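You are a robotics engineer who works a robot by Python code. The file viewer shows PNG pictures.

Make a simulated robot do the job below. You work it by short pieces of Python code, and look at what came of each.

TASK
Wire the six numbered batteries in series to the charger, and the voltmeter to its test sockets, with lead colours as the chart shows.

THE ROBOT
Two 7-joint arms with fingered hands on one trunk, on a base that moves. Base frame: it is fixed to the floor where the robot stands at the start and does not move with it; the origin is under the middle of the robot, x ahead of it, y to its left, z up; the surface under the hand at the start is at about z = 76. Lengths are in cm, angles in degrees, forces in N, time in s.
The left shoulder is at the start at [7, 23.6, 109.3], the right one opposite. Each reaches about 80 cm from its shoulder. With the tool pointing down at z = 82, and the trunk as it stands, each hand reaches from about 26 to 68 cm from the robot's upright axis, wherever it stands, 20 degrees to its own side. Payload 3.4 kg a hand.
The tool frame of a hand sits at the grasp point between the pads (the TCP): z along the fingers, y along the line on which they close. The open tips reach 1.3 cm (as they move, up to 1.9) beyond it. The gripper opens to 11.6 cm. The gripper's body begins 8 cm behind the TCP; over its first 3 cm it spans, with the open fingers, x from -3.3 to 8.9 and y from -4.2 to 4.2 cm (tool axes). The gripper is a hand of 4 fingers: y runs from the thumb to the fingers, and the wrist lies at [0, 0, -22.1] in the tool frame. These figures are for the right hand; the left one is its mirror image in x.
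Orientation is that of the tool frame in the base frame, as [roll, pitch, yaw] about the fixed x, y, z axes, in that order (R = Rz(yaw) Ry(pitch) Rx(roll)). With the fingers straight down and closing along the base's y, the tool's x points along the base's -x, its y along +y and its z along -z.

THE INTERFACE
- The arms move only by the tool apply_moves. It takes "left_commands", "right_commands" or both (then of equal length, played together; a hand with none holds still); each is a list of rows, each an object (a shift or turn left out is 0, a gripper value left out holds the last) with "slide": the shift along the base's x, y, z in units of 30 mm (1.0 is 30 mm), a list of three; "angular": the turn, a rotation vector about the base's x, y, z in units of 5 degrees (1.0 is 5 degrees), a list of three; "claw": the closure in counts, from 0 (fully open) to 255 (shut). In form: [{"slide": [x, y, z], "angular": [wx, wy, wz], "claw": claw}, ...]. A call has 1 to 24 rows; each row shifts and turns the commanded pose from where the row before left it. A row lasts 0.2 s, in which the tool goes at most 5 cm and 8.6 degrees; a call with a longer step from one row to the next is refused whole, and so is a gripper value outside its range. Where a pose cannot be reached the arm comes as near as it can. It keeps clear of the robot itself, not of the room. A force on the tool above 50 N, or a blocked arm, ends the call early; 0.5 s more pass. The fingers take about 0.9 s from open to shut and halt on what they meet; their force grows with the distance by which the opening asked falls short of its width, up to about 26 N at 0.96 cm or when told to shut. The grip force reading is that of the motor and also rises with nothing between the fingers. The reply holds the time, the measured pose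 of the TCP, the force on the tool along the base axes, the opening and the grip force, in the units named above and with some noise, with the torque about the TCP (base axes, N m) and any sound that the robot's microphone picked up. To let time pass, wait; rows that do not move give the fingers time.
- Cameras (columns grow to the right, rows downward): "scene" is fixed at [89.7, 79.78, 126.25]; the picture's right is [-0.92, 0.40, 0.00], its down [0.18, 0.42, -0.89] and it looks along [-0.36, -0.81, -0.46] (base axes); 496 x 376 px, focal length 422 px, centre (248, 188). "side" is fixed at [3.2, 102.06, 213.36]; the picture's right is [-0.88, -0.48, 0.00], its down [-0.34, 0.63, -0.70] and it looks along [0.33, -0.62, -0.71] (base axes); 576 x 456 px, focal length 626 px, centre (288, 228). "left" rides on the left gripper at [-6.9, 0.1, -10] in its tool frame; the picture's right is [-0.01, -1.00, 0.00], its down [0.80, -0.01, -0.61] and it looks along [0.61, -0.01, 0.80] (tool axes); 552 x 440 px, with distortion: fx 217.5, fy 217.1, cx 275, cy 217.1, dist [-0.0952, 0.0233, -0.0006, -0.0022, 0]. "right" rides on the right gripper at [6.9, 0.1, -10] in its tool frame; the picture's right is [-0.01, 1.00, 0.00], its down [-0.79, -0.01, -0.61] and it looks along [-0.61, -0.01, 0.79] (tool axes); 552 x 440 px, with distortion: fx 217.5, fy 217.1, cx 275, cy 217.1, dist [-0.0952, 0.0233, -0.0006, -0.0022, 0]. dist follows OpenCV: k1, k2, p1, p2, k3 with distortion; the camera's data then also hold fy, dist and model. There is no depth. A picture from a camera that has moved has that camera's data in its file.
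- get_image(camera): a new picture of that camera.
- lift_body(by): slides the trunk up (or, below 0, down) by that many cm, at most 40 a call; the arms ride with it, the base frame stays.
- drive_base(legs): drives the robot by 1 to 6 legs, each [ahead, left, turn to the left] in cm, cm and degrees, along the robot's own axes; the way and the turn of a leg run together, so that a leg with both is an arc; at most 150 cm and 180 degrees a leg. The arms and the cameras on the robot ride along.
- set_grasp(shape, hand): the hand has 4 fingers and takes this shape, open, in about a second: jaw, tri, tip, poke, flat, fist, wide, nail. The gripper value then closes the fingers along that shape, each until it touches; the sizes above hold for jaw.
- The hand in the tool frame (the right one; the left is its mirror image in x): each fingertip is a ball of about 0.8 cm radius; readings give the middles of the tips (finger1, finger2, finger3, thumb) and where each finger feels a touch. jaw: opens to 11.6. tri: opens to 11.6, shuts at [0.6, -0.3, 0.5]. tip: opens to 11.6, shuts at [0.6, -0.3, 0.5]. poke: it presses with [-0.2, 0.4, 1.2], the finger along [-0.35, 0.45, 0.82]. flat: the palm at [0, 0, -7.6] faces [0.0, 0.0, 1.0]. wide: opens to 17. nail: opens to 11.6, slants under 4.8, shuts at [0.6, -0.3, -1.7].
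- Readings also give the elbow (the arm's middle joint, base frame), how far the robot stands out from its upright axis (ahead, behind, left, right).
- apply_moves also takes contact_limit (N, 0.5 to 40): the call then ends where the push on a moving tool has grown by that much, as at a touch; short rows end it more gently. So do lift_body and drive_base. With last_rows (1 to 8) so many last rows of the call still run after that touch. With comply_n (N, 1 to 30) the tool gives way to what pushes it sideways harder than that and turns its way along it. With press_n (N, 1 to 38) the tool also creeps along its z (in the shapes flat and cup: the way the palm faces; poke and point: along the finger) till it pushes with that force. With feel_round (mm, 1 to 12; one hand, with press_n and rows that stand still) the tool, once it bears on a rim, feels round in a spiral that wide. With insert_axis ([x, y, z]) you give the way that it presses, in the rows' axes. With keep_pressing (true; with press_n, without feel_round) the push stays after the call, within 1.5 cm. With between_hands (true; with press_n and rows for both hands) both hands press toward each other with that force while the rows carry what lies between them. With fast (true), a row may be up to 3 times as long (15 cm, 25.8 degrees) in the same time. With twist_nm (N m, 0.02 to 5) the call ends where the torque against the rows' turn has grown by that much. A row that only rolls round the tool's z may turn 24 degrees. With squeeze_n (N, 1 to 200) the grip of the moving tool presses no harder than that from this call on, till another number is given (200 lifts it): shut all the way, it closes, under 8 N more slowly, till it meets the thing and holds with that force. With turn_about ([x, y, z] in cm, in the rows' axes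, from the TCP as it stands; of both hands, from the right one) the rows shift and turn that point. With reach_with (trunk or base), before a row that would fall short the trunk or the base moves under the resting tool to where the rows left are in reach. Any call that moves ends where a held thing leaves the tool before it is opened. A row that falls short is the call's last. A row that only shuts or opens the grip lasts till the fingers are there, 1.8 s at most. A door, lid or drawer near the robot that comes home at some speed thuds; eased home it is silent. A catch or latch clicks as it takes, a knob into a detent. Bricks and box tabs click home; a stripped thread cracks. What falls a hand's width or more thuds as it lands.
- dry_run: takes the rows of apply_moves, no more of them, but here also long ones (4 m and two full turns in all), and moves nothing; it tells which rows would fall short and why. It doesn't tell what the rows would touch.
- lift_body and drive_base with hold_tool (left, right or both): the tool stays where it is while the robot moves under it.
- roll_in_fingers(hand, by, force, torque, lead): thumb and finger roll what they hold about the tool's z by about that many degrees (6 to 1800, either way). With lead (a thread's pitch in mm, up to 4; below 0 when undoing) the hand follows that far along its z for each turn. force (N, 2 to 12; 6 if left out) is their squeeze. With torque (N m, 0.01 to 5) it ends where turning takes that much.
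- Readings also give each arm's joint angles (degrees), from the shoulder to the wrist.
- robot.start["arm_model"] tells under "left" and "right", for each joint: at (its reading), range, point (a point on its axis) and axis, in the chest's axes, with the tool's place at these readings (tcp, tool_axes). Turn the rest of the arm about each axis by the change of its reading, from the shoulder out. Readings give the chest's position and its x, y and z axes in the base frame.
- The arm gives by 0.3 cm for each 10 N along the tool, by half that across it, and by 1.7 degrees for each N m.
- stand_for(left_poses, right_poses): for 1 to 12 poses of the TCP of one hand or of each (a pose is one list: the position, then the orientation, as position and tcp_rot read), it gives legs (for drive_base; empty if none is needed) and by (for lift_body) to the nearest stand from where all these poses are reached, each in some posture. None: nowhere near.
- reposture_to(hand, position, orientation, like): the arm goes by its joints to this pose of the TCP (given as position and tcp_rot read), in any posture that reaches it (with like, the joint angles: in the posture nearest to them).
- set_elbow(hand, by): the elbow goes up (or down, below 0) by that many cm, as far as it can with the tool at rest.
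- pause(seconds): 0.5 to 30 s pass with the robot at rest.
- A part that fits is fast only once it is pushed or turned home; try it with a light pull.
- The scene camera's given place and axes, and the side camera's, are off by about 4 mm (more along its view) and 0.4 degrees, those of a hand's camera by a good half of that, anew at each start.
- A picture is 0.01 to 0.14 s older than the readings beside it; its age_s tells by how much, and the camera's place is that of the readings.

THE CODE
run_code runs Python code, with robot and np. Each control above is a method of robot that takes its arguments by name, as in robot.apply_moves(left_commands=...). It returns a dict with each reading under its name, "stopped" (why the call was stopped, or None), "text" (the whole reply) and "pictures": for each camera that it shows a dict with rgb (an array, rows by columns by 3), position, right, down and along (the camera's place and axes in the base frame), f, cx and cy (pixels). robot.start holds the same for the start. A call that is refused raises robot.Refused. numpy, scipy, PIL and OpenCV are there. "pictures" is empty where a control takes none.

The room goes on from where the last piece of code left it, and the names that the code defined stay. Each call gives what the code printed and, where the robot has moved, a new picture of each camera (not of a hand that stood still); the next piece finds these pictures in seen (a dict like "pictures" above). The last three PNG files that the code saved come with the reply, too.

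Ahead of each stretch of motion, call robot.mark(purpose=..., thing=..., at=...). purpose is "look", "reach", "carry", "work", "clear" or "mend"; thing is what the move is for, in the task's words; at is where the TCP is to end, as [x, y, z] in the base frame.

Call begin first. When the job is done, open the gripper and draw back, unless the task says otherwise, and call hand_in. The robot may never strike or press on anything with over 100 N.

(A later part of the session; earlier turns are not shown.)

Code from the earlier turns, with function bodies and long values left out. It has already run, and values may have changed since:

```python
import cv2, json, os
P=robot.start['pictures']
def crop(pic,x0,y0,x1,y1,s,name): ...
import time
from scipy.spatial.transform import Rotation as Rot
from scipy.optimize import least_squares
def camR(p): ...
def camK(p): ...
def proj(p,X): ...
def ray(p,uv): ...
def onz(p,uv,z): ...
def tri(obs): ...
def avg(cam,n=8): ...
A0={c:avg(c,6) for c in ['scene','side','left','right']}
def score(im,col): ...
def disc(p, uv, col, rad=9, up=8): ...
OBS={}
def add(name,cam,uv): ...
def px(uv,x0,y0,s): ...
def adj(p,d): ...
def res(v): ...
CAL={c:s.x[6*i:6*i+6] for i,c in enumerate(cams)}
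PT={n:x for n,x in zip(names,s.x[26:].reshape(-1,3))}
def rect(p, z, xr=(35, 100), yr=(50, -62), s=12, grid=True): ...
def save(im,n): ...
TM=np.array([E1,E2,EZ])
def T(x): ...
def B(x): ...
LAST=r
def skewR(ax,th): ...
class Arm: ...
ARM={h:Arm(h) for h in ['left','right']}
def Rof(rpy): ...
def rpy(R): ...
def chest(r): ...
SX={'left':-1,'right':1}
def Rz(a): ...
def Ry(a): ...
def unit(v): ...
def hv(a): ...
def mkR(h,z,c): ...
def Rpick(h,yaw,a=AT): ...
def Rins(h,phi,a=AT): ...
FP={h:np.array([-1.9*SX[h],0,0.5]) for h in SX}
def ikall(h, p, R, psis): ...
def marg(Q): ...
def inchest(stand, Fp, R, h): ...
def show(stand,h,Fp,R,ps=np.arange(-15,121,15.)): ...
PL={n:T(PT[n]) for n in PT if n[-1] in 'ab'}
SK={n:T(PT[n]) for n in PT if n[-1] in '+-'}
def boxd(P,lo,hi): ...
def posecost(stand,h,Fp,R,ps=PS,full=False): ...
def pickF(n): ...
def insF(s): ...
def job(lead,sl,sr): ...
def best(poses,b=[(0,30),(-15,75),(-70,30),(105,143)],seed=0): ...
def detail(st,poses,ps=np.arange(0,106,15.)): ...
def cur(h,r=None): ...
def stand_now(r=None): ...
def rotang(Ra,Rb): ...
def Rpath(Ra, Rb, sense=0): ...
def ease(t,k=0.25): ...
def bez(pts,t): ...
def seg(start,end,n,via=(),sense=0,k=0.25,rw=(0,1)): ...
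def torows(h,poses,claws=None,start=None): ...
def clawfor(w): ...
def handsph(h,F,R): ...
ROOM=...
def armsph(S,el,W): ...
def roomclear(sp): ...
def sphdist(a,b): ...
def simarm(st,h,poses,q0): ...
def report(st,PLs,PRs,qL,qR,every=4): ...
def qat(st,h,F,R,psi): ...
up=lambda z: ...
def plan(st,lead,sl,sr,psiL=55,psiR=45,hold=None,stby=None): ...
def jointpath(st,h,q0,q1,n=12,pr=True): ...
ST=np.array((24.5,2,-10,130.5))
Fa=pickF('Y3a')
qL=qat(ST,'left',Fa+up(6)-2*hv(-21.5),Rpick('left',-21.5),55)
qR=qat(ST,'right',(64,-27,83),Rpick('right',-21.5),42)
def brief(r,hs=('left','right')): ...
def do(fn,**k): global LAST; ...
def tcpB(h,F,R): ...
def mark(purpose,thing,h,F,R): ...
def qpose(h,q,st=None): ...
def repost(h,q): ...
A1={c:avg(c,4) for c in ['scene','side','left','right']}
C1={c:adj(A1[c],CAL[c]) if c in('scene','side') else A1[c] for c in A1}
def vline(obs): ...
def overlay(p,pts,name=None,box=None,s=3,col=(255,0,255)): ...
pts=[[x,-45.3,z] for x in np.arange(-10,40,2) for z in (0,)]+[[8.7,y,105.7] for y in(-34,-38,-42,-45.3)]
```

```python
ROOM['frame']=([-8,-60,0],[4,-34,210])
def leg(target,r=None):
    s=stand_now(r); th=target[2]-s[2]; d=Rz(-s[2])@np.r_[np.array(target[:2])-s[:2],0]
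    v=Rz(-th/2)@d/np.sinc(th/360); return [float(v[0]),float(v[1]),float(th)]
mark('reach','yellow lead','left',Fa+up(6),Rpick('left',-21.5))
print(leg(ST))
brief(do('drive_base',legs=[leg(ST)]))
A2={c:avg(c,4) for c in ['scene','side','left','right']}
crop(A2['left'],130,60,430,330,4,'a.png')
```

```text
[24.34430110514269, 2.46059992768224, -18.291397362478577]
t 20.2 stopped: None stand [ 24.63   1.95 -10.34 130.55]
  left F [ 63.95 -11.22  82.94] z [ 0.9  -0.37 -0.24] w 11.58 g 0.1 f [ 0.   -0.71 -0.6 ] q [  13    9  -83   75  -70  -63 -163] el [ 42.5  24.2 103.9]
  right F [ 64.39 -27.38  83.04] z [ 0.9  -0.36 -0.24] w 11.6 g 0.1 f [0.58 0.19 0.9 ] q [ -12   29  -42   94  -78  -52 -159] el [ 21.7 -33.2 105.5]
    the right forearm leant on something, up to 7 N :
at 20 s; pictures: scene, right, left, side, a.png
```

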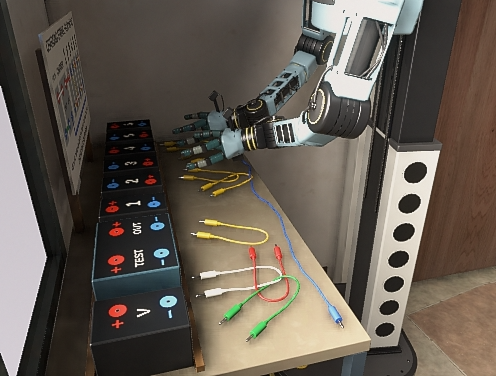

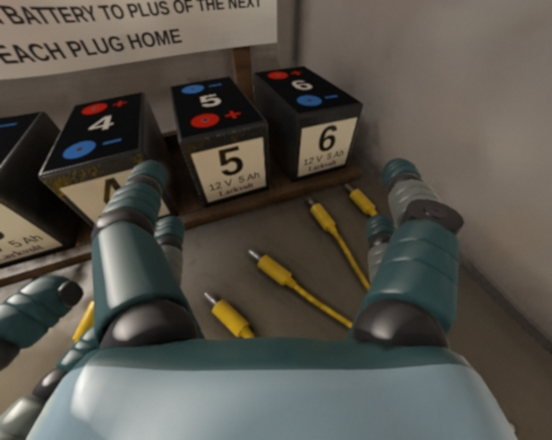

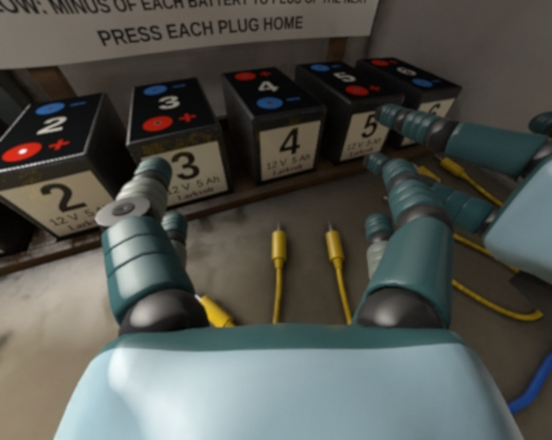

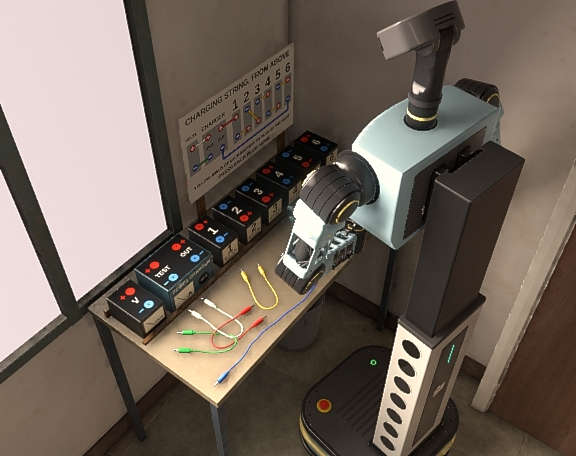

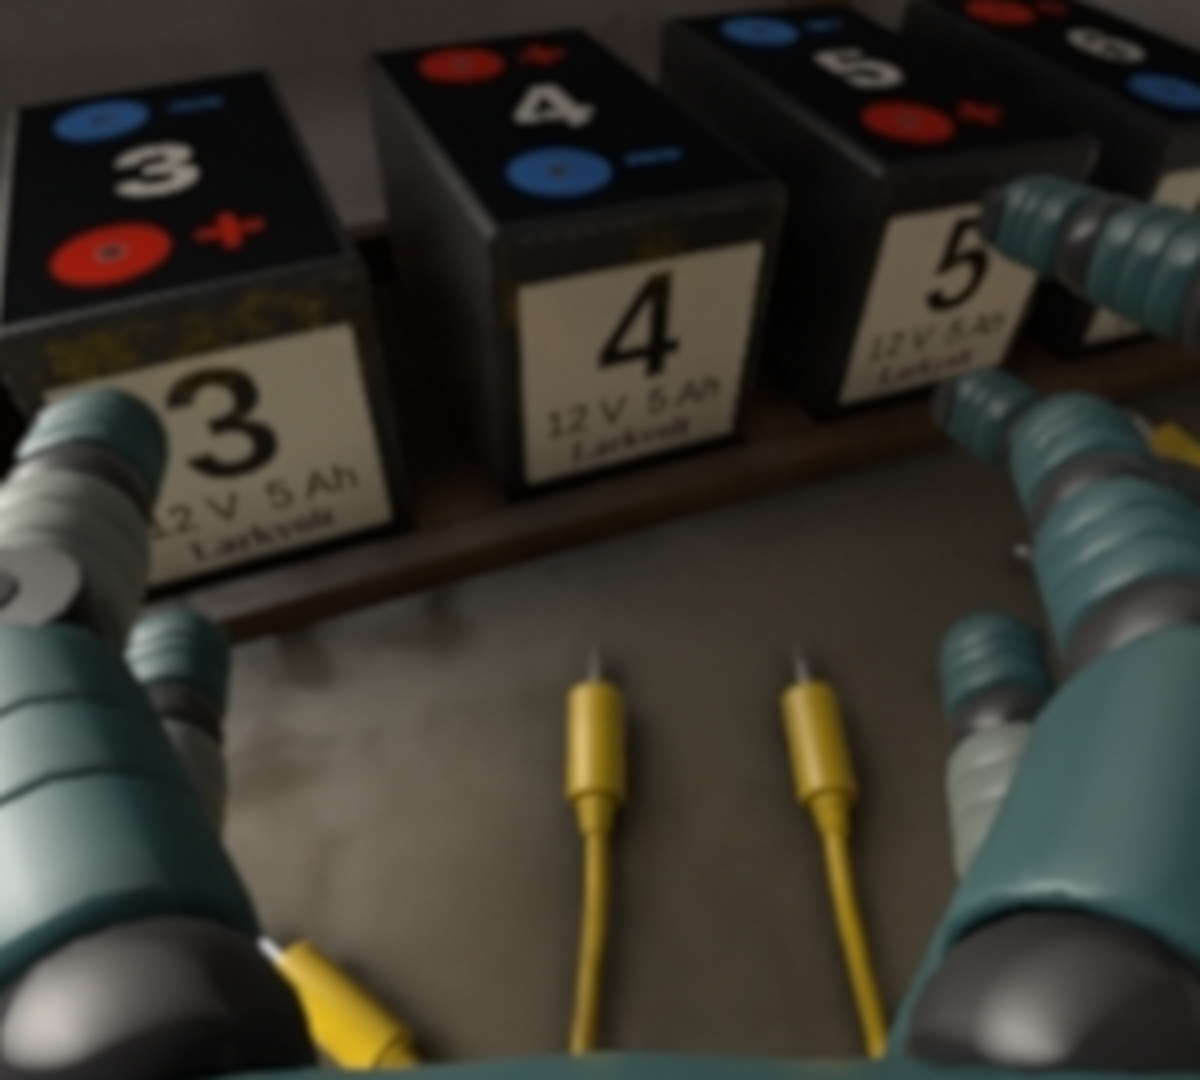

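```python
print(LAST['text'])
C2={c:adj(A2[c],CAL[c]) if c in('scene','side') else A2[c] for c in A2}
crop(A2['side'],420,280,576,456,6,'a.png'); crop(A2['scene'],230,0,400,160,6,'b.png')
print(T(onz(C2['side'],[(470,407),(488,411),(497,403),(455,389)],0)))
```

```text
time: 20.2
left_position: [61.64, -20.31, 84.9]
left_tcp_rot: [-179.6, 76.1, 150.0]
left_ft_force: [-0.1, -0.7, -0.6]
left_wrist_torque: [-0.03, 0.0, -0.04]
left_width: 11.58
left_gripper_force: 0.1
left_shape: jaw
left_fingertips: [[-1.86, 6.59, 0.42], [1.92, 6.57, 0.48], [1.89, -6.6, 0.51], [-1.84, -6.56, 0.59]]
left_joint angles: [13.1, 8.8, -83.3, 75.3, -69.7, -62.9, -163.0]
left_elbow: [45.56, 17.81, 103.9]
right_position: [59.74, -36.37, 85.0]
right_tcp_rot: [-179.6, -76.0, -30.6]
right_ft_force: [0.6, 0.1, 0.9]
right_wrist_torque: [-0.01, -0.01, -0.03]
right_width: 11.6
right_gripper_force: 0.1
right_shape: jaw
right_fingertips: [[1.86, 6.58, 0.49], [-1.98, 6.56, 0.42], [-1.91, -6.63, 0.47], [1.85, -6.55, 0.51]]
right_joint angles: [-12.3, 29.0, -42.5, 93.8, -78.2, -52.5, -159.1]
right_elbow: [16.67, -35.96, 105.49]
the right forearm leant on something, up to 7 N
trunk travel left (down, up): [-81.2, 12.8]
robot x, y, heading: [24.65, -1.49, -18.8]
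stands out: [47.9, 26.3, 31.4, 42.9]
chest position: [24.65, -1.62, 130.55]
chest axes: [[0.9476, -0.3195, -0.0019], [0.3195, 0.9476, 0.0007], [0.0016, -0.0013, 1.0]]
[[  2.98 -32.54   0.  ]
 [ -3.08 -35.07   0.  ]
 [ -4.39 -40.17   0.  ]
 [ 10.85 -36.01   0.  ]]
at 20 s; pictures: a.png, b.png
```

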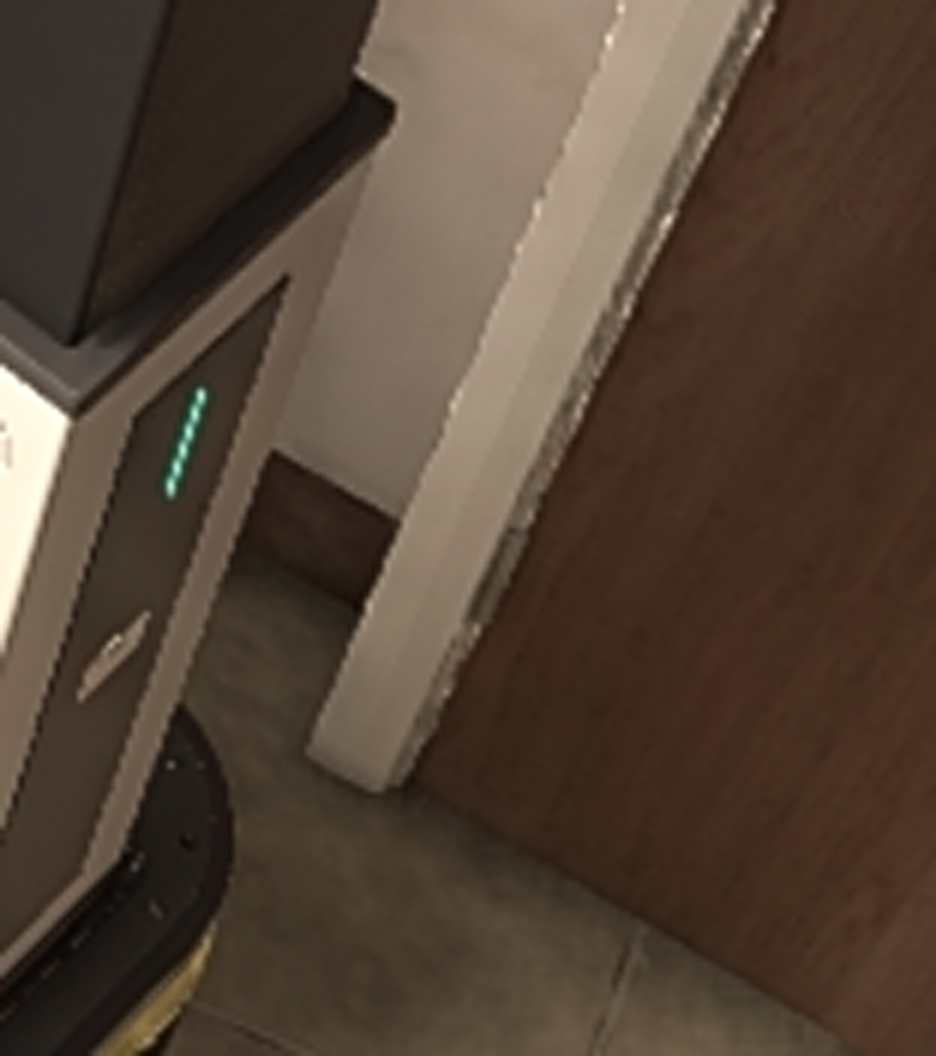

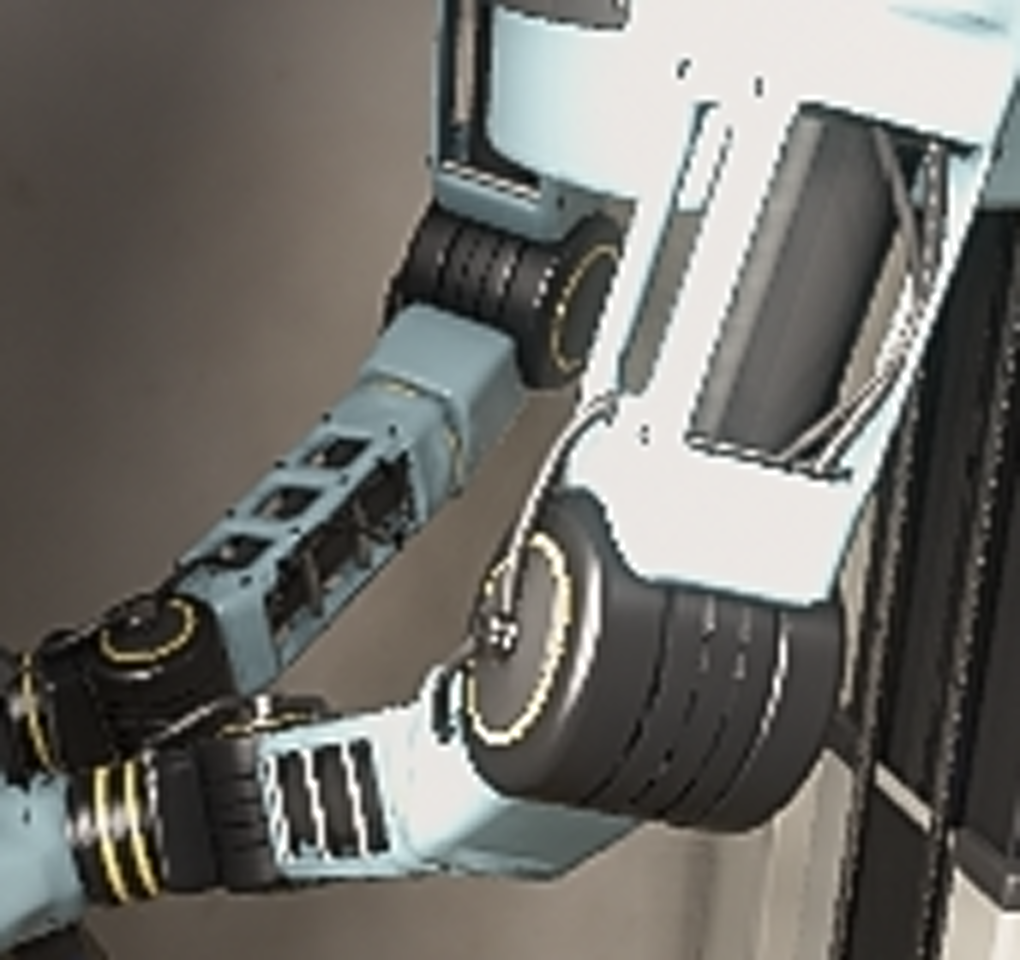

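```python
def mount(p,r,h):
    R=Rof(r[h+'_tcp_rot']); return R.T@(p['position']-r[h+'_position']),camR(p)@R
for h in SX:
    for nm,p,r_ in [('start',P[h],robot.start),('A2',A2[h],LAST),('seen',seen[h],LAST)]:
        t,M=mount(p,r_,h); print(h,nm,t,np.round(M.ravel(),4).tolist())
    for i in range(3):
        g=robot.get_image(camera=h); p=g['pictures'][h]; print(p['position'],p['along'].tolist(),p['age_s'],[k for k in g])
print(g['text'])
```

```text
left start [-7.2   0.1  -9.96] [-0.0105, -0.9999, -0.0, 0.7961, -0.0083, -0.6051, 0.605, -0.0064, 0.7962]
left A2 [-6.89  0.16 -9.99] [-0.0093, -1.0, -0.0005, 0.7934, -0.007, -0.6086, 0.6086, -0.006, 0.7935]
left seen [-6.89  0.16 -9.99] [-0.0093, -1.0, -0.0005, 0.7934, -0.007, -0.6086, 0.6086, -0.006, 0.7935]
[ 54.79 -16.09  93.99] [0.5346, -0.322, -0.7814] 0.019 ['stopped', 'text', 'taken', 'pictures']
[ 54.79 -16.09  93.99] [0.5346, -0.322, -0.7814] 0.019 ['stopped', 'text', 'taken', 'pictures']
[ 54.79 -16.09  93.99] [0.5346, -0.322, -0.7814] 0.019 ['stopped', 'text', 'taken', 'pictures']
right start [ 6.86  0.12 -9.89] [-0.0098, 0.9999, -0.0029, -0.7959, -0.0096, -0.6054, -0.6054, -0.0037, 0.7959]
right A2 [ 6.84  0.21 -9.99] [-0.0097, 1.0, -0.0007, -0.7947, -0.0081, -0.607, -0.607, -0.0053, 0.7947]
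right seen [ 6.84  0.21 -9.99] [-0.0097, 1.0, -0.0007, -0.7947, -0.0081, -0.607, -0.607, -0.0053, 0.7947]
[ 52.68 -32.52  94.05] [0.5428, -0.3084, -0.7812] 0.02 ['stopped', 'text', 'taken', 'pictures']
[ 52.68 -32.52  94.05] [0.5428, -0.3084, -0.7812] 0.02 ['stopped', 'text', 'taken', 'pictures']
[ 52.68 -32.52  94.05] [0.5428, -0.3084, -0.7812] 0.02 ['stopped', 'text', 'taken', 'pictures']
taken
at 20 s; pictures: none, as the robot has not moved
```

```python
from scipy.ndimage import map_coordinates
MNOM={'left':(np.array([-6.9,0.1,-10.]),np.array([[-0.0095,-1,0],[0.795,-0.0075,-0.607],[0.607,-0.006,0.795]])),'right':(np.array([6.9,0.1,-10.]),np.array([[-0.0097,1,-0.001],[-0.795,-0.0085,-0.606],[-0.606,-0.005,0.795]]))}
MC={'left':np.zeros(6),'right':np.zeros(6)}
def view(pic,h,r): return dict(pic=pic,h=h,p=np.array(r[h+'_position']),R=Rof(r[h+'_tcp_rot']),d=np.zeros(6),tips=np.array(r[h+'_fingertips']))
def vpose(v,d=None):
    d=v['d'] if d is None else d; return v['p']+d[:3],Rot.from_rotvec(np.radians(d[3:])).as_matrix()@v['R']
def vcam(v,mc=None,d=None):
    h=v['h']
    if h in('scene','side'): return adj(v['pic'],CAL[h] if mc is None else mc)
    mc=MC[h] if mc is None else mc; p,R=vpose(v,d); t,M=MNOM[h]; q=dict(v['pic'])
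    q['position']=p+R@(t+mc[:3]); q['right'],q['down'],q['along']=M@Rot.from_rotvec(np.radians(mc[3:])).as_matrix().T@R.T; return q
def snap(cam,n=4):
    p=avg(cam,n); return view(p,cam,LAST) if cam in SX else dict(pic=p,h=cam)
def edges(S,P,N,half=3.):
    t=np.arange(-half,half+.01,.25); xy=P[:,None]+t[None,:,None]*N[:,None]
    pr=map_coordinates(S,[xy[...,1],xy[...,0]],order=1,mode='nearest')
    hi=pr[:,:3].mean(1); lo=pr[:,-3:].mean(1); mid=(hi+lo)/2; off=np.full(len(P),np.nan)
    for i in range(len(P)):
        k=np.nonzero((pr[i,:-1]>=mid[i])&(pr[i,1:]<mid[i]))[0]
        if len(k): k=k[np.argmin(np.abs(t[k]))]; off[i]=t[k]+.25*(pr[i,k]-mid[i])/(pr[i,k]-pr[i,k+1])
    return off,hi,lo
RD=1.3
def findsock(c,name,dbg=False):
    X=SK[name]; col='r' if name[1]=='+' else 'b'; S=score(c['rgb'],col).astype(float); H,W=S.shape
    cc=(B(X)-c['position'])@camR(c).T
    if cc[2]<3 or np.hypot(cc[0],cc[1])>1.5*cc[2]: return None
    a=np.linspace(0,2*np.pi,48,endpoint=False); Pp=proj(c,B(X+RD*np.c_[np.cos(a),np.sin(a),0*a])); c0=proj(c,B(X))[0]
    if Pp.min()<4 or Pp[:,0].max()>W-5 or Pp[:,1].max()>H-5: return None
    tg=np.roll(Pp,-1,0)-np.roll(Pp,1,0); N=np.c_[tg[:,1],-tg[:,0]]; N/=np.linalg.norm(N,axis=1,keepdims=True); N*=np.sign(((Pp-c0)*N).sum(1))[:,None]
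    mn=np.linalg.norm(Pp-c0,axis=1).min()
    if mn<2.2: return None
    best=max(((map_coordinates(S,((Pp-c0)*.7+c0+[dx,dy]).T[::-1],order=1).mean()-map_coordinates(S,(Pp+N*1.5+[dx,dy]).T[::-1],order=1).mean(),dx,dy) for dx in range(-5,6) for dy in range(-5,6)))
    sh=np.array(best[1:],float)
    for it in range(4):
        off,hi,lo=edges(S,Pp+sh,N,min(3,max(1.5,mn*.55))); ct=hi-lo; ok=np.isfinite(off)&(ct>max(15,.5*np.percentile(ct,80)))
        if ok.sum()<30: return None
        o=least_squares(lambda x:N[ok]@x[:2]+x[2]-off[ok],np.zeros(3),loss='soft_l1',f_scale=.2); sh+=o.x[:2]
    rms=np.sqrt(np.mean(o.fun**2))
    if dbg: print(name,sh,round(o.x[2],2),ok.sum(),round(rms,2),round(mn,1))
    return c0+sh if rms<0.45 else None
R1=dict(LAST); R1.update({'left_position':[41.27,-5.88,84.85],'left_tcp_rot':[-179.6,76.0,168.7],'right_position':[44.79,-21.96,85.14],'right_tcp_rot':[179.5,-76.3,-11.1]})
VIEWS=[dict(pic=A0['scene'],h='scene'),dict(pic=A0['side'],h='side'),view(A0['left'],'left',robot.start),view(A0['right'],'right',robot.start),dict(pic=A1['side'],h='side'),view(A1['left'],'left',R1),view(A1['right'],'right',R1),view(A2['left'],'left',LAST),view(A2['right'],'right',LAST)]
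for v in VIEWS:
    print('--',v['h']); c=vcam(v); v['obs']={n:uv for n in SK for uv in [findsock(c,n,True)] if uv is not None}
```

```text
-- scene
V+ [ 0.24 -0.23] -0.37 48 0.12 6.1
V- [ 0.34 -0.05] -0.0 46 0.21 6.0
T+ [ 0.11 -0.2 ] -0.24 47 0.14 4.7
T- [ 0.07 -0.27] -0.08 45 0.22 4.6
O+ [0.02 0.06] -0.22 47 0.13 3.8
O- [0.13 0.03] -0.17 46 0.14 3.8
1+ [-0.06  0.07] -0.17 45 0.11 3.1
1- [-0.05  0.17] -0.12 46 0.11 3.1
2- [0.   0.09] -0.07 47 0.1 2.6
2+ [-0.08  0.19] -0.06 44 0.1 2.5
-- side
V+ [ 0.08 -0.04] -0.05 48 0.11 3.7
V- [ 0.18 -0.27] 0.22 48 0.22 3.9
T+ [ 0.11 -0.05] -0.07 48 0.13 3.5
T- [ 0.1  -0.04] -0.06 47 0.13 3.7
O+ [-0.07  0.07] -0.12 48 0.09 3.4
O- [-0.11  0.05] -0.09 48 0.11 3.5
1+ [-0.01  0.04] -0.07 48 0.11 3.2
1- [-0.11  0.07] -0.1 48 0.11 3.3
2- [-0.12 -0.01] -0.08 48 0.09 3.0
2+ [-0.12  0.08] -0.1 48 0.1 3.1
3- [-0.17  0.9 ] -0.11 33 0.07 2.8
5+ [-0.21  0.16] -0.06 48 0.11 2.6
6+ [-0.12  0.12] -0.06 47 0.09 2.4
6- [-0.16  0.11] -0.05 48 0.09 2.5
-- left
-- right
1+ [-0.09 -0.36] 0.03 48 0.1 2.7
1- [-1.09 -0.4 ] -0.14 45 0.33 3.3
2- [-0.2  -0.26] -0.01 48 0.08 2.9
2+ [-0.2  -0.57] -0.03 48 0.12 3.6
3- [-0.36 -0.19] 0.01 48 0.09 3.1
3+ [-0.69 -0.36] -0.04 48 0.13 3.8
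4+ [-0.7  -0.19] -0.04 48 0.1 3.1
4- [-0.83 -0.38] 0.03 48 0.14 3.9
5- [-0.42  0.03] 0.05 33 0.09 3.1
-- side
V+ [ 0.07 -0.05] -0.05 48 0.12 3.7
V- [ 0.2  -0.28] 0.25 48 0.22 3.9
T+ [ 0.12 -0.05] -0.07 48 0.13 3.5
T- [ 0.11 -0.06] -0.06 47 0.13 3.7
O+ [-0.05  0.07] -0.12 48 0.09 3.4
O- [-0.11  0.05] -0.09 48 0.11 3.5
1+ [-0.01  0.04] -0.07 48 0.1 3.2
1- [-0.13  0.09] -0.09 48 0.12 3.3
2- [-0.13 -0.02] -0.06 48 0.1 3.0
2+ [-0.11  0.07] -0.08 48 0.11 3.1
3- [-0.09  0.11] -0.07 48 0.09 2.8
3+ [ 0.03 -0.02] -0.1 48 0.08 2.9
4+ [-0.05  0.09] -0.04 48 0.07 2.7
4- [-0.12  0.08] -0.03 48 0.09 2.8
5+ [-0.28  0.17] -0.02 48 0.1 2.6
6+ [-0.17  0.13] -0.05 47 0.1 2.4
6- [-0.21  0.1 ] -0.01 48 0.07 2.5
5- [-0.21  0.09] -0.02 48 0.06 2.5
-- left
-- right
1- [ 0.02 -0.97] 0.17 46 0.12 2.2
2+ [ 0.23 -0.96] 0.09 48 0.11 2.3
3+ [ 0.84 -1.02] 0.06 48 0.08 2.4
4- [ 0.43 -0.93] 0.08 48 0.11 2.4
5+ [-0.13 -0.93] 0.09 48 0.12 2.3
-- left
2- [ 2.42 -0.64] -0.03 48 0.31 4.4
3- [ 1.88 -0.84] -0.02 48 0.24 4.1
3+ [ 3.42 -1.06] -0.2 48 0.28 6.6
4+ [ 1.39 -0.91] -0.01 48 0.18 3.5
4- [ 2.27 -0.97] -0.09 48 0.32 5.5
5+ [ 0.59 -0.87] -0.05 48 0.26 4.1
6+ [ 0.54 -0.97] 0.1 44 0.12 2.3
6- [ 0.25 -1.06] 0.03 48 0.15 3.0
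5- [ 0.72 -1.01] 0.01 48 0.12 2.9
-- right
4+ [-0.8   0.79] -0.08 48 0.22 4.3
4- [-0.96  1.26] -0.16 48 0.27 6.9
5+ [-0.98  1.24] -0.12 48 0.24 6.4
6+ [0.02 0.63] -0.03 48 0.17 3.4
6- [0.28 0.89] -0.03 48 0.28 5.1
5- [-0.6   0.64] 0.0 48 0.21 4.0
at 20 s; pictures: none, as the robot has not moved
```

```python
def teal(im):
    f=im.astype(float); return ((f[...,1]+f[...,2])/2-f[...,0])
def findtips(v,which=range(4),dbg=False):
    c=vcam(v); p,R=vpose(v); S=teal(c['rgb']); out={}
    for i in which:
        tl=v['tips'][i].copy(); tl[0]=np.sign(tl[0])*1.9; tl[2]=.5; j={0:3,3:0,1:2,2:1}[i]; tl[1]=np.sign(tl[1])*(abs(tl[1])+abs(v['tips'][j][1]))/2
        X=p+R@tl; u=unit(X-c['position']); ax=R@unit([0,-np.sign(tl[1])*(.55 if abs(tl[1])<3 else 0),1]); e1=unit(ax-u*(ax@u)); e2=np.cross(u,e1)
        a=np.radians(np.linspace(-85,85,30)); D=np.linalg.norm(X-c['position']); rr=.8*D/np.sqrt(D*D-.64)
        Pp=proj(c,X+rr*(np.cos(a)[:,None]*e1+np.sin(a)[:,None]*e2)); c0=proj(c,X)[0]; N=Pp-c0; N/=np.linalg.norm(N,axis=1,keepdims=True); sh=np.zeros(2)
        for it in range(4):
            off,hi,lo=edges(S,Pp+sh,N,4); ok=np.isfinite(off)&(hi-lo>12)&(lo<8)
            if ok.sum()<20: break
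            o=least_squares(lambda x:np.r_[N[ok]@x[:2]+x[2]-off[ok],x[2]*1.],np.zeros(3),loss='soft_l1',f_scale=.3); sh+=o.x[:2]
        else:
            if dbg: print(' tip',i,sh,round(o.x[2],2),ok.sum(),np.sqrt(np.mean(o.fun**2)).round(2))
            if np.sqrt(np.mean(o.fun**2))<.6: out[i]=(tl,c0+sh)
    return out
VIEWS[1]['obs'].pop('3-',None); VIEWS[3]['obs'].pop('1-',None); VIEWS[3]['obs'].pop('5-',None)
for v in VIEWS:
    if v['h'] in SX: print(v['h']); v['tobs']=findtips(v,dbg=True)
for k,i in (('scene',0),('side',1),('left',2),('right',3)):
    VIEWS[i]['pobs']={n:uv for n,o in OBS.items() if n[-1] in 'ab' and len(o)>1 for c,uv in o if c==k}
VIEWS[0]['obs'].update({n:uv for n,o in OBS.items() if n in('3-','4+','4-','5-','5+','6+','6-') for c,uv in o if c=='scene'})
def bundle(pr=True):
    global ZP
    sn=list(SK); pn=sorted({n for v in VIEWS for n in v.get('pobs',{})}); hvw=[v for v in VIEWS if v['h'] in SX]
    x0=np.r_[CAL['scene'],CAL['side'],MC['left'],MC['right'],np.array([SK[n] for n in sn]).ravel(),np.array([T(PT[n])[:2] for n in pn]).ravel(),76.74,np.array([v['d'] for v in hvw]).ravel()]
    o1=24+3*len(sn); o2=o1+2*len(pn)
    def un(x): return dict(zip(['scene','side','left','right'],x[:24].reshape(4,6))),dict(zip(sn,x[24:o1].reshape(-1,3))),dict(zip(pn,x[o1:o2].reshape(-1,2))),x[o2],x[o2+1:].reshape(-1,6)
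    def res(x,det=False):
        M,S,Pq,zp,D=un(x); r=[x[:12]/.4,x[12:24]/.25,(D/[.04,.04,.04,.12,.12,.12]).ravel()]; k=0
        zb=np.array([S[n][2] for n in sn if n[0] in '123456']); r.append((zb-zb.mean())/.01)
        r.append(np.array([S[n][2]-zb.mean()-dz for n,dz in(('T+',1),('T-',1),('O+',1),('O-',1),('V+',-1),('V-',-1))])/.04)
        for v in VIEWS:
            d=None
            if v['h'] in SX: d=D[k]; k+=1
            c=vcam(v,M[v['h']],d); e=[]
            if v['obs']: e1=proj(c,B([S[n] for n in v['obs']]))-np.array(list(v['obs'].values())); r.append(e1.ravel()/.15); e.append(np.sqrt((e1**2).mean()))
            if v.get('pobs'): e1=proj(c,B([np.r_[Pq[n],zp] for n in v['pobs']]))-np.array(list(v['pobs'].values())); r.append(e1.ravel()/.6); e.append(np.sqrt((e1**2).mean()))
            if v.get('tobs'):
                p,R=vpose(v,d); e1=proj(c,[p+R@t for t,_ in v['tobs'].values()])-np.array([u for _,u in v['tobs'].values()]); r.append(e1.ravel()/1.0); e.append(np.sqrt((e1**2).mean()))
            if det: print(v['h'],np.round(e,2),d)
        return np.concatenate(r)
    s=least_squares(res,x0,loss='soft_l1',f_scale=1.5,max_nfev=25); M,S,Pq,ZP,D=un(s.x)
    CAL['scene'],CAL['side'],MC['left'],MC['right']=M['scene'],M['side'],M['left'],M['right']
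    for v,d in zip(hvw,D): v['d']=d
    SK.update(S)
    if pr: res(s.x,True); print(M,'plug z',ZP); print({n:np.round(S[n],2).tolist() for n in sn})
t=time.time(); bundle(); print(time.time()-t)
```

```text
left
 tip 0 [1.37 0.06] -0.12 30 0.39
 tip 1 [ 0.95 -2.06] -0.8 30 0.25
 tip 2 [ 0.72 -2.22] -0.06 30 0.19
 tip 3 [ 0.4  -1.97] -0.69 30 0.17
right
 tip 0 [1.7  0.71] -0.64 30 0.25
 tip 1 [2.3 1.4] 0.4 30 0.27
 tip 2 [-0.37  0.74] 0.22 28 0.17
 tip 3 [-1.85  2.33] 0.73 30 0.47
left
 tip 0 [ 2.39 -0.43] -0.54 30 0.45
 tip 1 [ 0.64 -2.67] 0.4 27 0.82
 tip 2 [-0.01 -3.05] -0.24 30 0.17
 tip 3 [-0.12 -1.95] -0.61 20 0.4
right
 tip 0 [1.67 0.03] -0.32 30 0.57
 tip 1 [ 1.21 -0.02] -0.12 30 0.6
 tip 2 [-2.14  0.87] 0.38 30 0.24
 tip 3 [-2.3   1.19] -0.12 29 0.26
left
 tip 0 [ 2.46 -0.13] -0.35 30 0.31
 tip 1 [ 1.44 -1.63] 0.16 28 0.28
 tip 2 [-0.1  -3.04] -0.35 30 0.19
right
 tip 0 [2.21 0.99] -0.17 30 0.28
 tip 1 [1.75 0.65] 0.41 30 0.31
 tip 2 [-2.91  1.32] 1.58 25 0.34
 tip 3 [-2.16  1.46] 0.4 30 0.25
scene [0.07 0.31] None
side [0.05 0.28] None
left [0.26 0.65] [ 0.01 -0.01 -0.01 -0.02 -0.05  0.02]
right [0.08 0.39 0.83] [ 0.06  0.    0.01  0.06 -0.06 -0.06]
side [0.05] None
left [0.49] [-0. -0. -0.  0. -0. -0.]
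right [0.08 0.49] [-0.2   0.   -0.01 -0.01  0.04  0.11]
left [0.05 0.6 ] [-0.01  0.04 -0.01  0.02  0.06  0.02]
right [0.03 0.72] [ 0.01 -0.02  0.03 -0.11 -0.07 -0.04]
{'scene': array([ 0.24, -0.51,  0.01, -0.04, -0.01, -0.03]), 'side': array([-0.25, -0.09,  0.34,  0.03,  0.22,  0.16]), 'left': array([-0.01,  0.09, -0.13,  0.21,  0.16,  0.13]), 'right': array([-0.05, -0.  ,  0.18, -0.09, -0.04,  0.07])} plug z 76.74130486186792
{'V+': [83.37, 43.35, 84.03], 'V-': [76.35, 43.34, 84.02], 'T+': [83.35, 34.06, 86.04], 'T-': [76.35, 34.07, 86.02], 'O+': [83.32, 25.7, 86.03], 'O-': [76.34, 25.71, 86.04], '1+': [84.31, 15.45, 85.04], '1-': [76.31, 15.57, 85.03], '2-': [84.29, 4.91, 85.03], '2+': [76.27, 4.92, 85.03], '3-': [84.27, -5.3, 85.03], '3+': [76.24, -5.29, 85.03], '4+': [84.23, -15.51, 85.03], '4-': [76.2, -15.49, 85.03], '5+': [76.17, -25.67, 85.04], '6+': [84.18, -35.9, 85.03], '6-': [76.17, -35.88, 85.03], '5-': [84.21, -25.7, 85.04]}
3.7115366458892822
at 20 s; pictures: none, as the robot has not moved
```

```python
from scipy.spatial import ConvexHull
PG=dict(rb=.68,L=3.0,rr=.38,Lr=.8,pin=1.6)
def pscore(im,col):
    f=im.astype(float); r,g,b=f[...,0],f[...,1],f[...,2]
    if col=='Y': return np.minimum(r,g*1.15)-b*1.3
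    if col=='R': return r-np.maximum(g,b)*1.2
    if col=='G': return g-np.maximum(r,b)
    if col=='B': return b-(r+g)/2-0.5*np.maximum(g-r,0)*0
    if col=='W': return np.minimum(np.minimum(r,g),b)-0.5*np.abs(r-b)
def circ(C,d,r,n=32):
    e1=unit(np.cross(d,[.31,.57,.76])); e2=np.cross(d,e1); a=np.linspace(0,2*np.pi,n,endpoint=False); return C+r*(np.cos(a)[:,None]*e1+np.sin(a)[:,None]*e2)
def hull(c,C,d,s0,s1,r):
    Pp=proj(c,B(np.r_[circ(C+s0*d,d,r),circ(C+s1*d,d,r)])); return Pp[ConvexHull(Pp).vertices]
def sdist(H,Pq):
    E=np.roll(H,-1,0)-H; N=np.c_[E[:,1],-E[:,0]]; N/=np.linalg.norm(N,axis=1,keepdims=True); return ((Pq[:,None]-H[None])*N[None]).sum(-1).max(1)
def resamp(H,step):
    E=np.roll(H,-1,0)-H; l=np.linalg.norm(E,axis=1); cs=np.r_[0,np.cumsum(l)]; s=np.arange(0,cs[-1],step); i=np.searchsorted(cs,s,'right')-1
    return H[i]+E[i]*((s-cs[i])/l[i])[:,None],np.c_[E[i,1],-E[i,0]]/l[i,None]
def plugpts(c,col,C,d,half,g=None):
    g=g or PG; S=pscore(c['rgb'],col); Hb=hull(c,C,d,-g['L']/2,g['L']/2,g['rb']); Hr=hull(c,C,d,-g['L']/2-g['Lr']-1.5,-g['L']/2,g['rr'])
    Pp,N=resamp(Hb,1.); k=sdist(Hr,Pp)>1.5; Pp,N=Pp[k],N[k]
    off,hi,lo=edges(S,Pp,N,half); ct=hi-lo; ok=np.isfinite(off)&(ct>max(10,.35*np.percentile(ct,80)))
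    if col in 'YRW':
        tl=map_coordinates(teal(c['rgb']),(Pp+N*(np.nan_to_num(off)[:,None]+2)).T[::-1],order=1); ok&=tl<6
    return (Pp+N*off[:,None])[ok]
def fitplug(cs,col,x0,mk,sig,half=(5,3,2.5,2.5),name=None,size=False,bias=1.0):
    # mk(x)->(centre,direction); sig: prior widths about x0
    n=len(x0); x=np.r_[x0,0,PG['rb'],PG['L']].astype(float); x0=np.array(x0,float)
    G=lambda x:dict(PG,rb=x[n+1],L=x[n+2]) if size else PG
    for hf in half:
        E=[plugpts(c,col,*mk(x[:n]),hf,G(x)) for c in cs]
        def res(x):
            C,d=mk(x[:n]); g=G(x); r=[(sdist(hull(c,C,d,-g['L']/2,g['L']/2,g['rb']),e)-x[n])/.5 for c,e in zip(cs,E) if len(e)]
            return np.concatenate(r+[(x[:n]-x0)/sig,[x[n]/bias*3,(x[n+1]-PG['rb'])/.3,(x[n+2]-PG['L'])/.3]])
        o=least_squares(res,x,loss='soft_l1',diff_step=1e-5,x_scale=np.r_[np.minimum(sig,5),1,.3,.3]); x=o.x
    C,d=mk(x[:n]); g=G(x); ims=[]
    for c,e in zip(cs,E):
        u,v=proj(c,B(C+.3*d))[0]; w=45 if 'dist' in c else 22; s=720//(2*w); x0_,y0_=int(max(u-w,0)),int(max(v-w,0))
        im=np.zeros((2*w,2*w,3),np.uint8); cr=c['rgb'][y0_:y0_+2*w,x0_:x0_+2*w]; im[:cr.shape[0],:cr.shape[1]]=cr
        im=cv2.resize(im,None,fx=s,fy=s,interpolation=cv2.INTER_CUBIC); im=(255*(im/255.)**.7).astype(np.uint8); f=lambda Pq:np.round((Pq-[x0_,y0_]+.5)*s-.5).astype(np.int32)
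        for s0,s1,r in((-g['L']/2,g['L']/2,g['rb']),(g['L']/2,g['L']/2+g['pin'],.2),(-g['L']/2-g['Lr'],-g['L']/2,g['rr'])): cv2.polylines(im,[f(hull(c,C,d,s0,s1,r))],True,(255,0,255),1)
        for q in f(e): cv2.circle(im,(int(q[0]),int(q[1])),1,(0,255,0),-1)
        ims.append(cv2.resize(im,(720,720)))
    if name: save(np.hstack(ims),name)
    print('fit',x[:n],'bias %.2f'%x[n],'n',[len(e) for e in E],'rms %.2f'%(.5*np.sqrt(np.mean(o.fun**2))),x[n+1:] if size else '')
    return x[:n]
ZPL=76.72
def ontable(cs,col,xy,yaw,name=None,size=False,**k): return fitplug(cs,col,[xy[0],xy[1],yaw],lambda x:(np.array([x[0],x[1],ZPL]),hv(x[2])),np.array([1,1,15.]),name=name,size=size,**k)
cl=vcam(VIEWS[7]); cr=vcam(VIEWS[6]); cr2=vcam(VIEWS[8])
xa=ontable([cl,cr],'Y',PL['Y3a']-[0,.13,0],-21.5,'a.png',True); xb=ontable([cl,cr],'Y',PL['Y3b']-[0,.13,0],-21.5,'b.png',True)
x=ontable([cr2,cr],'Y',PL['Y4b']-[0,.13,0],27,'c.png',True)
```

```text
fit [ 65.91 -12.24 -22.06] bias -0.29 n [74, 43] rms 0.15 [0.66 2.67]
fit [ 63.96 -17.05 -21.23] bias -0.26 n [74, 43] rms 0.11 [0.64 2.72]
fit [ 64.65 -27.35  27.82] bias -0.28 n [84, 48] rms 0.12 [0.63 2.79]
at 20 s; pictures: a.png, b.png, c.png
```

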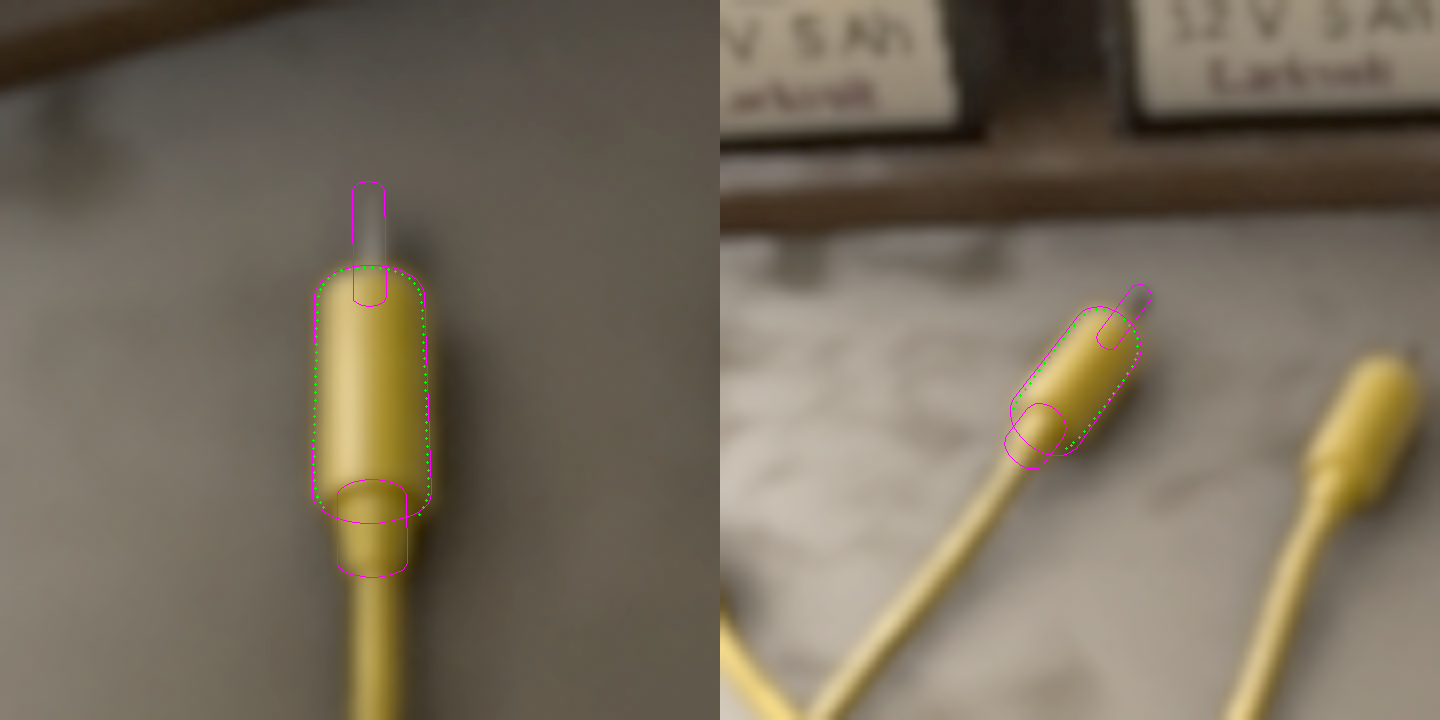

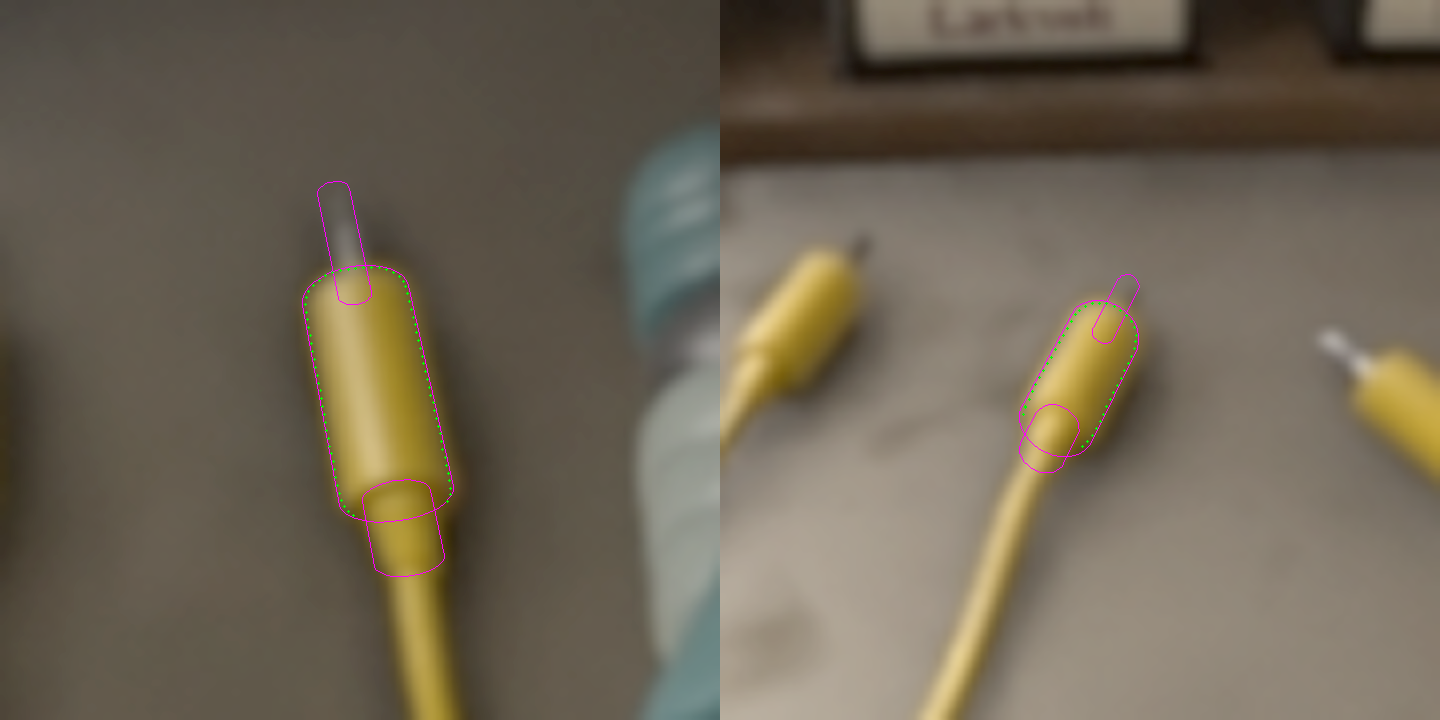

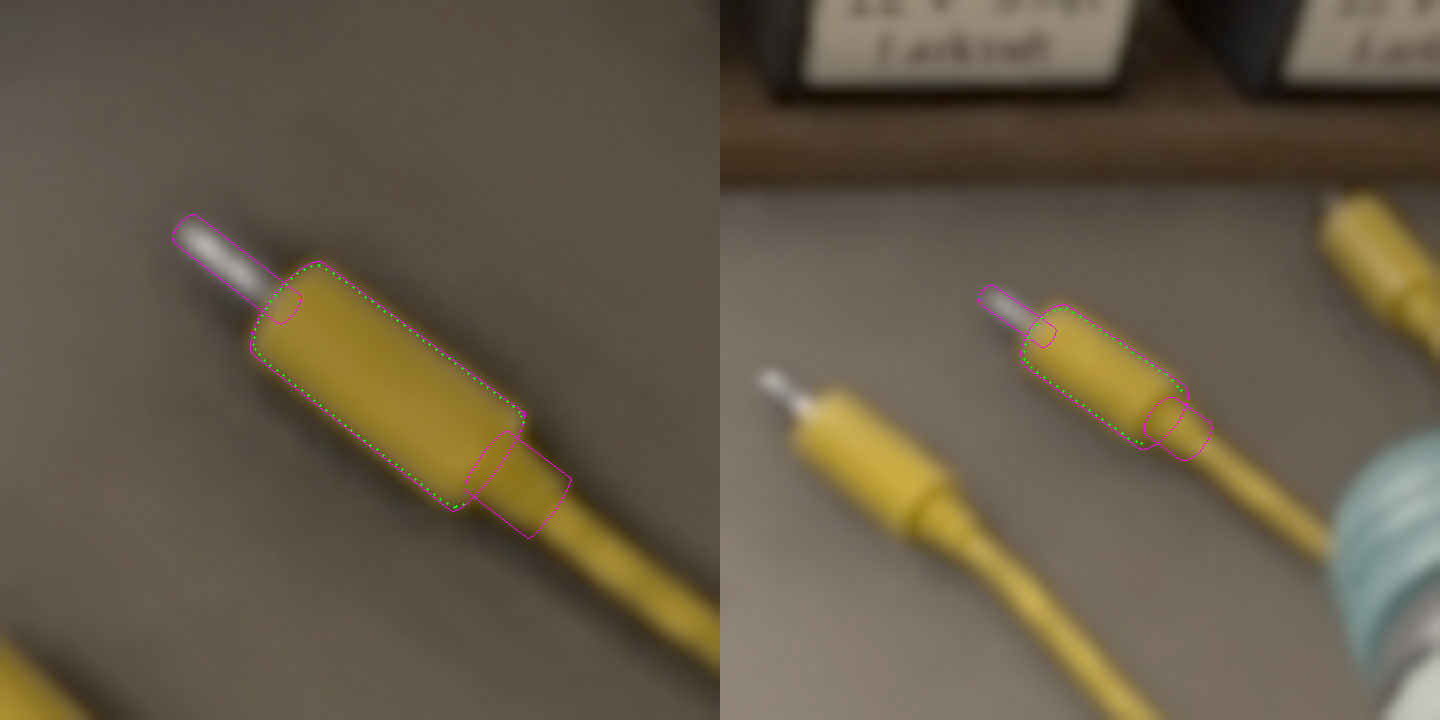

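```python
PG.update(rb=.65,L=2.8,Lr=.7); AT=78.; OFF=0.75; WO=3.0
def Rp(h,yaw): return Rpick(h,yaw,AT)
def go(L=None,R=None,cl=None,cr=None,dry=True,quiet=False,**k):
    n=max(len(L or []),len(R or []),len(cl) if isinstance(cl,list) else 0,len(cr) if isinstance(cr,list) else 0,1); args={}
    for h,Pq,c in(('left',L,cl),('right',R,cr)):
        if Pq is None and c is None: continue
        Pq=list(Pq or [cur(h)]); Pq=Pq+[Pq[-1]]*(n-len(Pq)); c=c+[None]*(n-len(c)) if isinstance(c,list) else [c]*n
        args[h+'_commands']=torows(h,Pq,c)
    if dry:
        d=robot.dry_run(**args)
        if 'fall short' in d['text'] and 'would fall short' in d['text']: print('DRY:',d['text']); raise RuntimeError('dry run falls short')
    r=do('apply_moves',**args,**k)
    if not quiet: brief(r,[h for h in('left','right') if h+'_commands' in args])
    return r
def simgo(L=None,R=None):
    return report(stand_now(),L or [cur('left')],R or [cur('right')],LAST['left_joint angles'],LAST['right_joint angles'])
def graspF(x,z): return np.r_[np.array(x[:2])-OFF*hv(x[2])[:2],z]
xa=ontable([cl],'Y',xa,xa[2]); xb=ontable([cl],'Y',xb,xb[2])
tg=(graspF(xa,77.25),Rp('left',xa[2]))
L=seg(cur('left'),tg,9,[tg[0]+up(3)]); simgo(L)
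mark('reach','yellow lead','left',*tg)
print(robot.dry_run(left_commands=torows('left',L))['text'])
go(L,None,clawfor(WO),clawfor(WO))
F,R=cur('left')
go(seg((F,R),(np.r_[tg[0][:2],76.65],tg[1]),6,k=0.01),contact_limit=2.0)
vl=snap('left'); x=ontable([vcam(vl)],'Y',xa,xa[2],'a.png'); print(x,graspF(x,0),cur('left')[0],LAST['left_fingertips'])
```

```text
fit [ 65.86 -12.22 -21.92] bias -0.26 n [75] rms 0.18 
fit [ 63.93 -17.04 -21.21] bias -0.35 n [75] rms 0.12 
L q [  16   -3  -87   47  -77  -61 -143] psi 55..61 margin 10 jump 4 el [ 42  18 104] arm {} hand {'table': 0.4}
R q [ -12   28  -42   93  -79  -52 -159] psi 42..42 margin 13 jump 0 el [ 22 -33 106] arm {'wall': 5.3} hand {}
   between arms 5.4
every row is in reach
left fingertips at the last pose, as now bent (base frame): [[66.7, -15.9, 80.9], [66.0, -15.5, 77.2], [59.4, -27.0, 77.2], [60.1, -27.3, 80.9]]
t 23.3 stopped: None stand [ 24.6    1.95 -10.34 130.62]
  left F [ 65.14 -12.05  77.31] z [ 0.91 -0.37 -0.21] w 2.92 g 0.1 f [-0.52  0.13 -0.3 ] q [  15   -2  -86   49  -77  -61 -144] el [ 42.   19.1 104.1]
  right F [ 64.25 -27.49  83.1 ] z [ 0.9  -0.36 -0.24] w 2.91 g 0.1 f [-0.17 -0.23  0.1 ] q [ -12   29  -43   94  -78  -53 -159] el [ 21.8 -33.1 105.8]
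t 25.0 stopped: stopped in row 6 (left hand): the force on the tool changed by as much as was asked; the commanded pose now lies on the row's line, as far along as the tool got stand [ 24.61   1.96 -10.34 130.61]
  left F [ 65.15 -11.82  76.76] z [ 0.91 -0.37 -0.21] w 2.92 g 0.0 f [-1.16  0.34 -0.5 ] q [  15   -3  -87   46  -78  -61 -143] el [ 42.1  18.3 104.5]
    stopped in row 6 (left hand) : the force on the tool changed by as much as was asked; the commanded pose now lies on the row's line, as far along as the tool got
fit [ 65.85 -12.26 -22.2 ] bias -0.42 n [101] rms 0.17 
[ 65.85 -12.26 -22.2 ] [ 65.15 -11.98   0.  ] [ 65.15 -11.82  76.76] [[-1.89, 2.29, 0.54], [1.91, 2.31, 0.51], [1.95, -2.32, 0.48], [-1.87, -2.29, 0.51]]
at 25 s; pictures: scene, right, left, side, a.png
```

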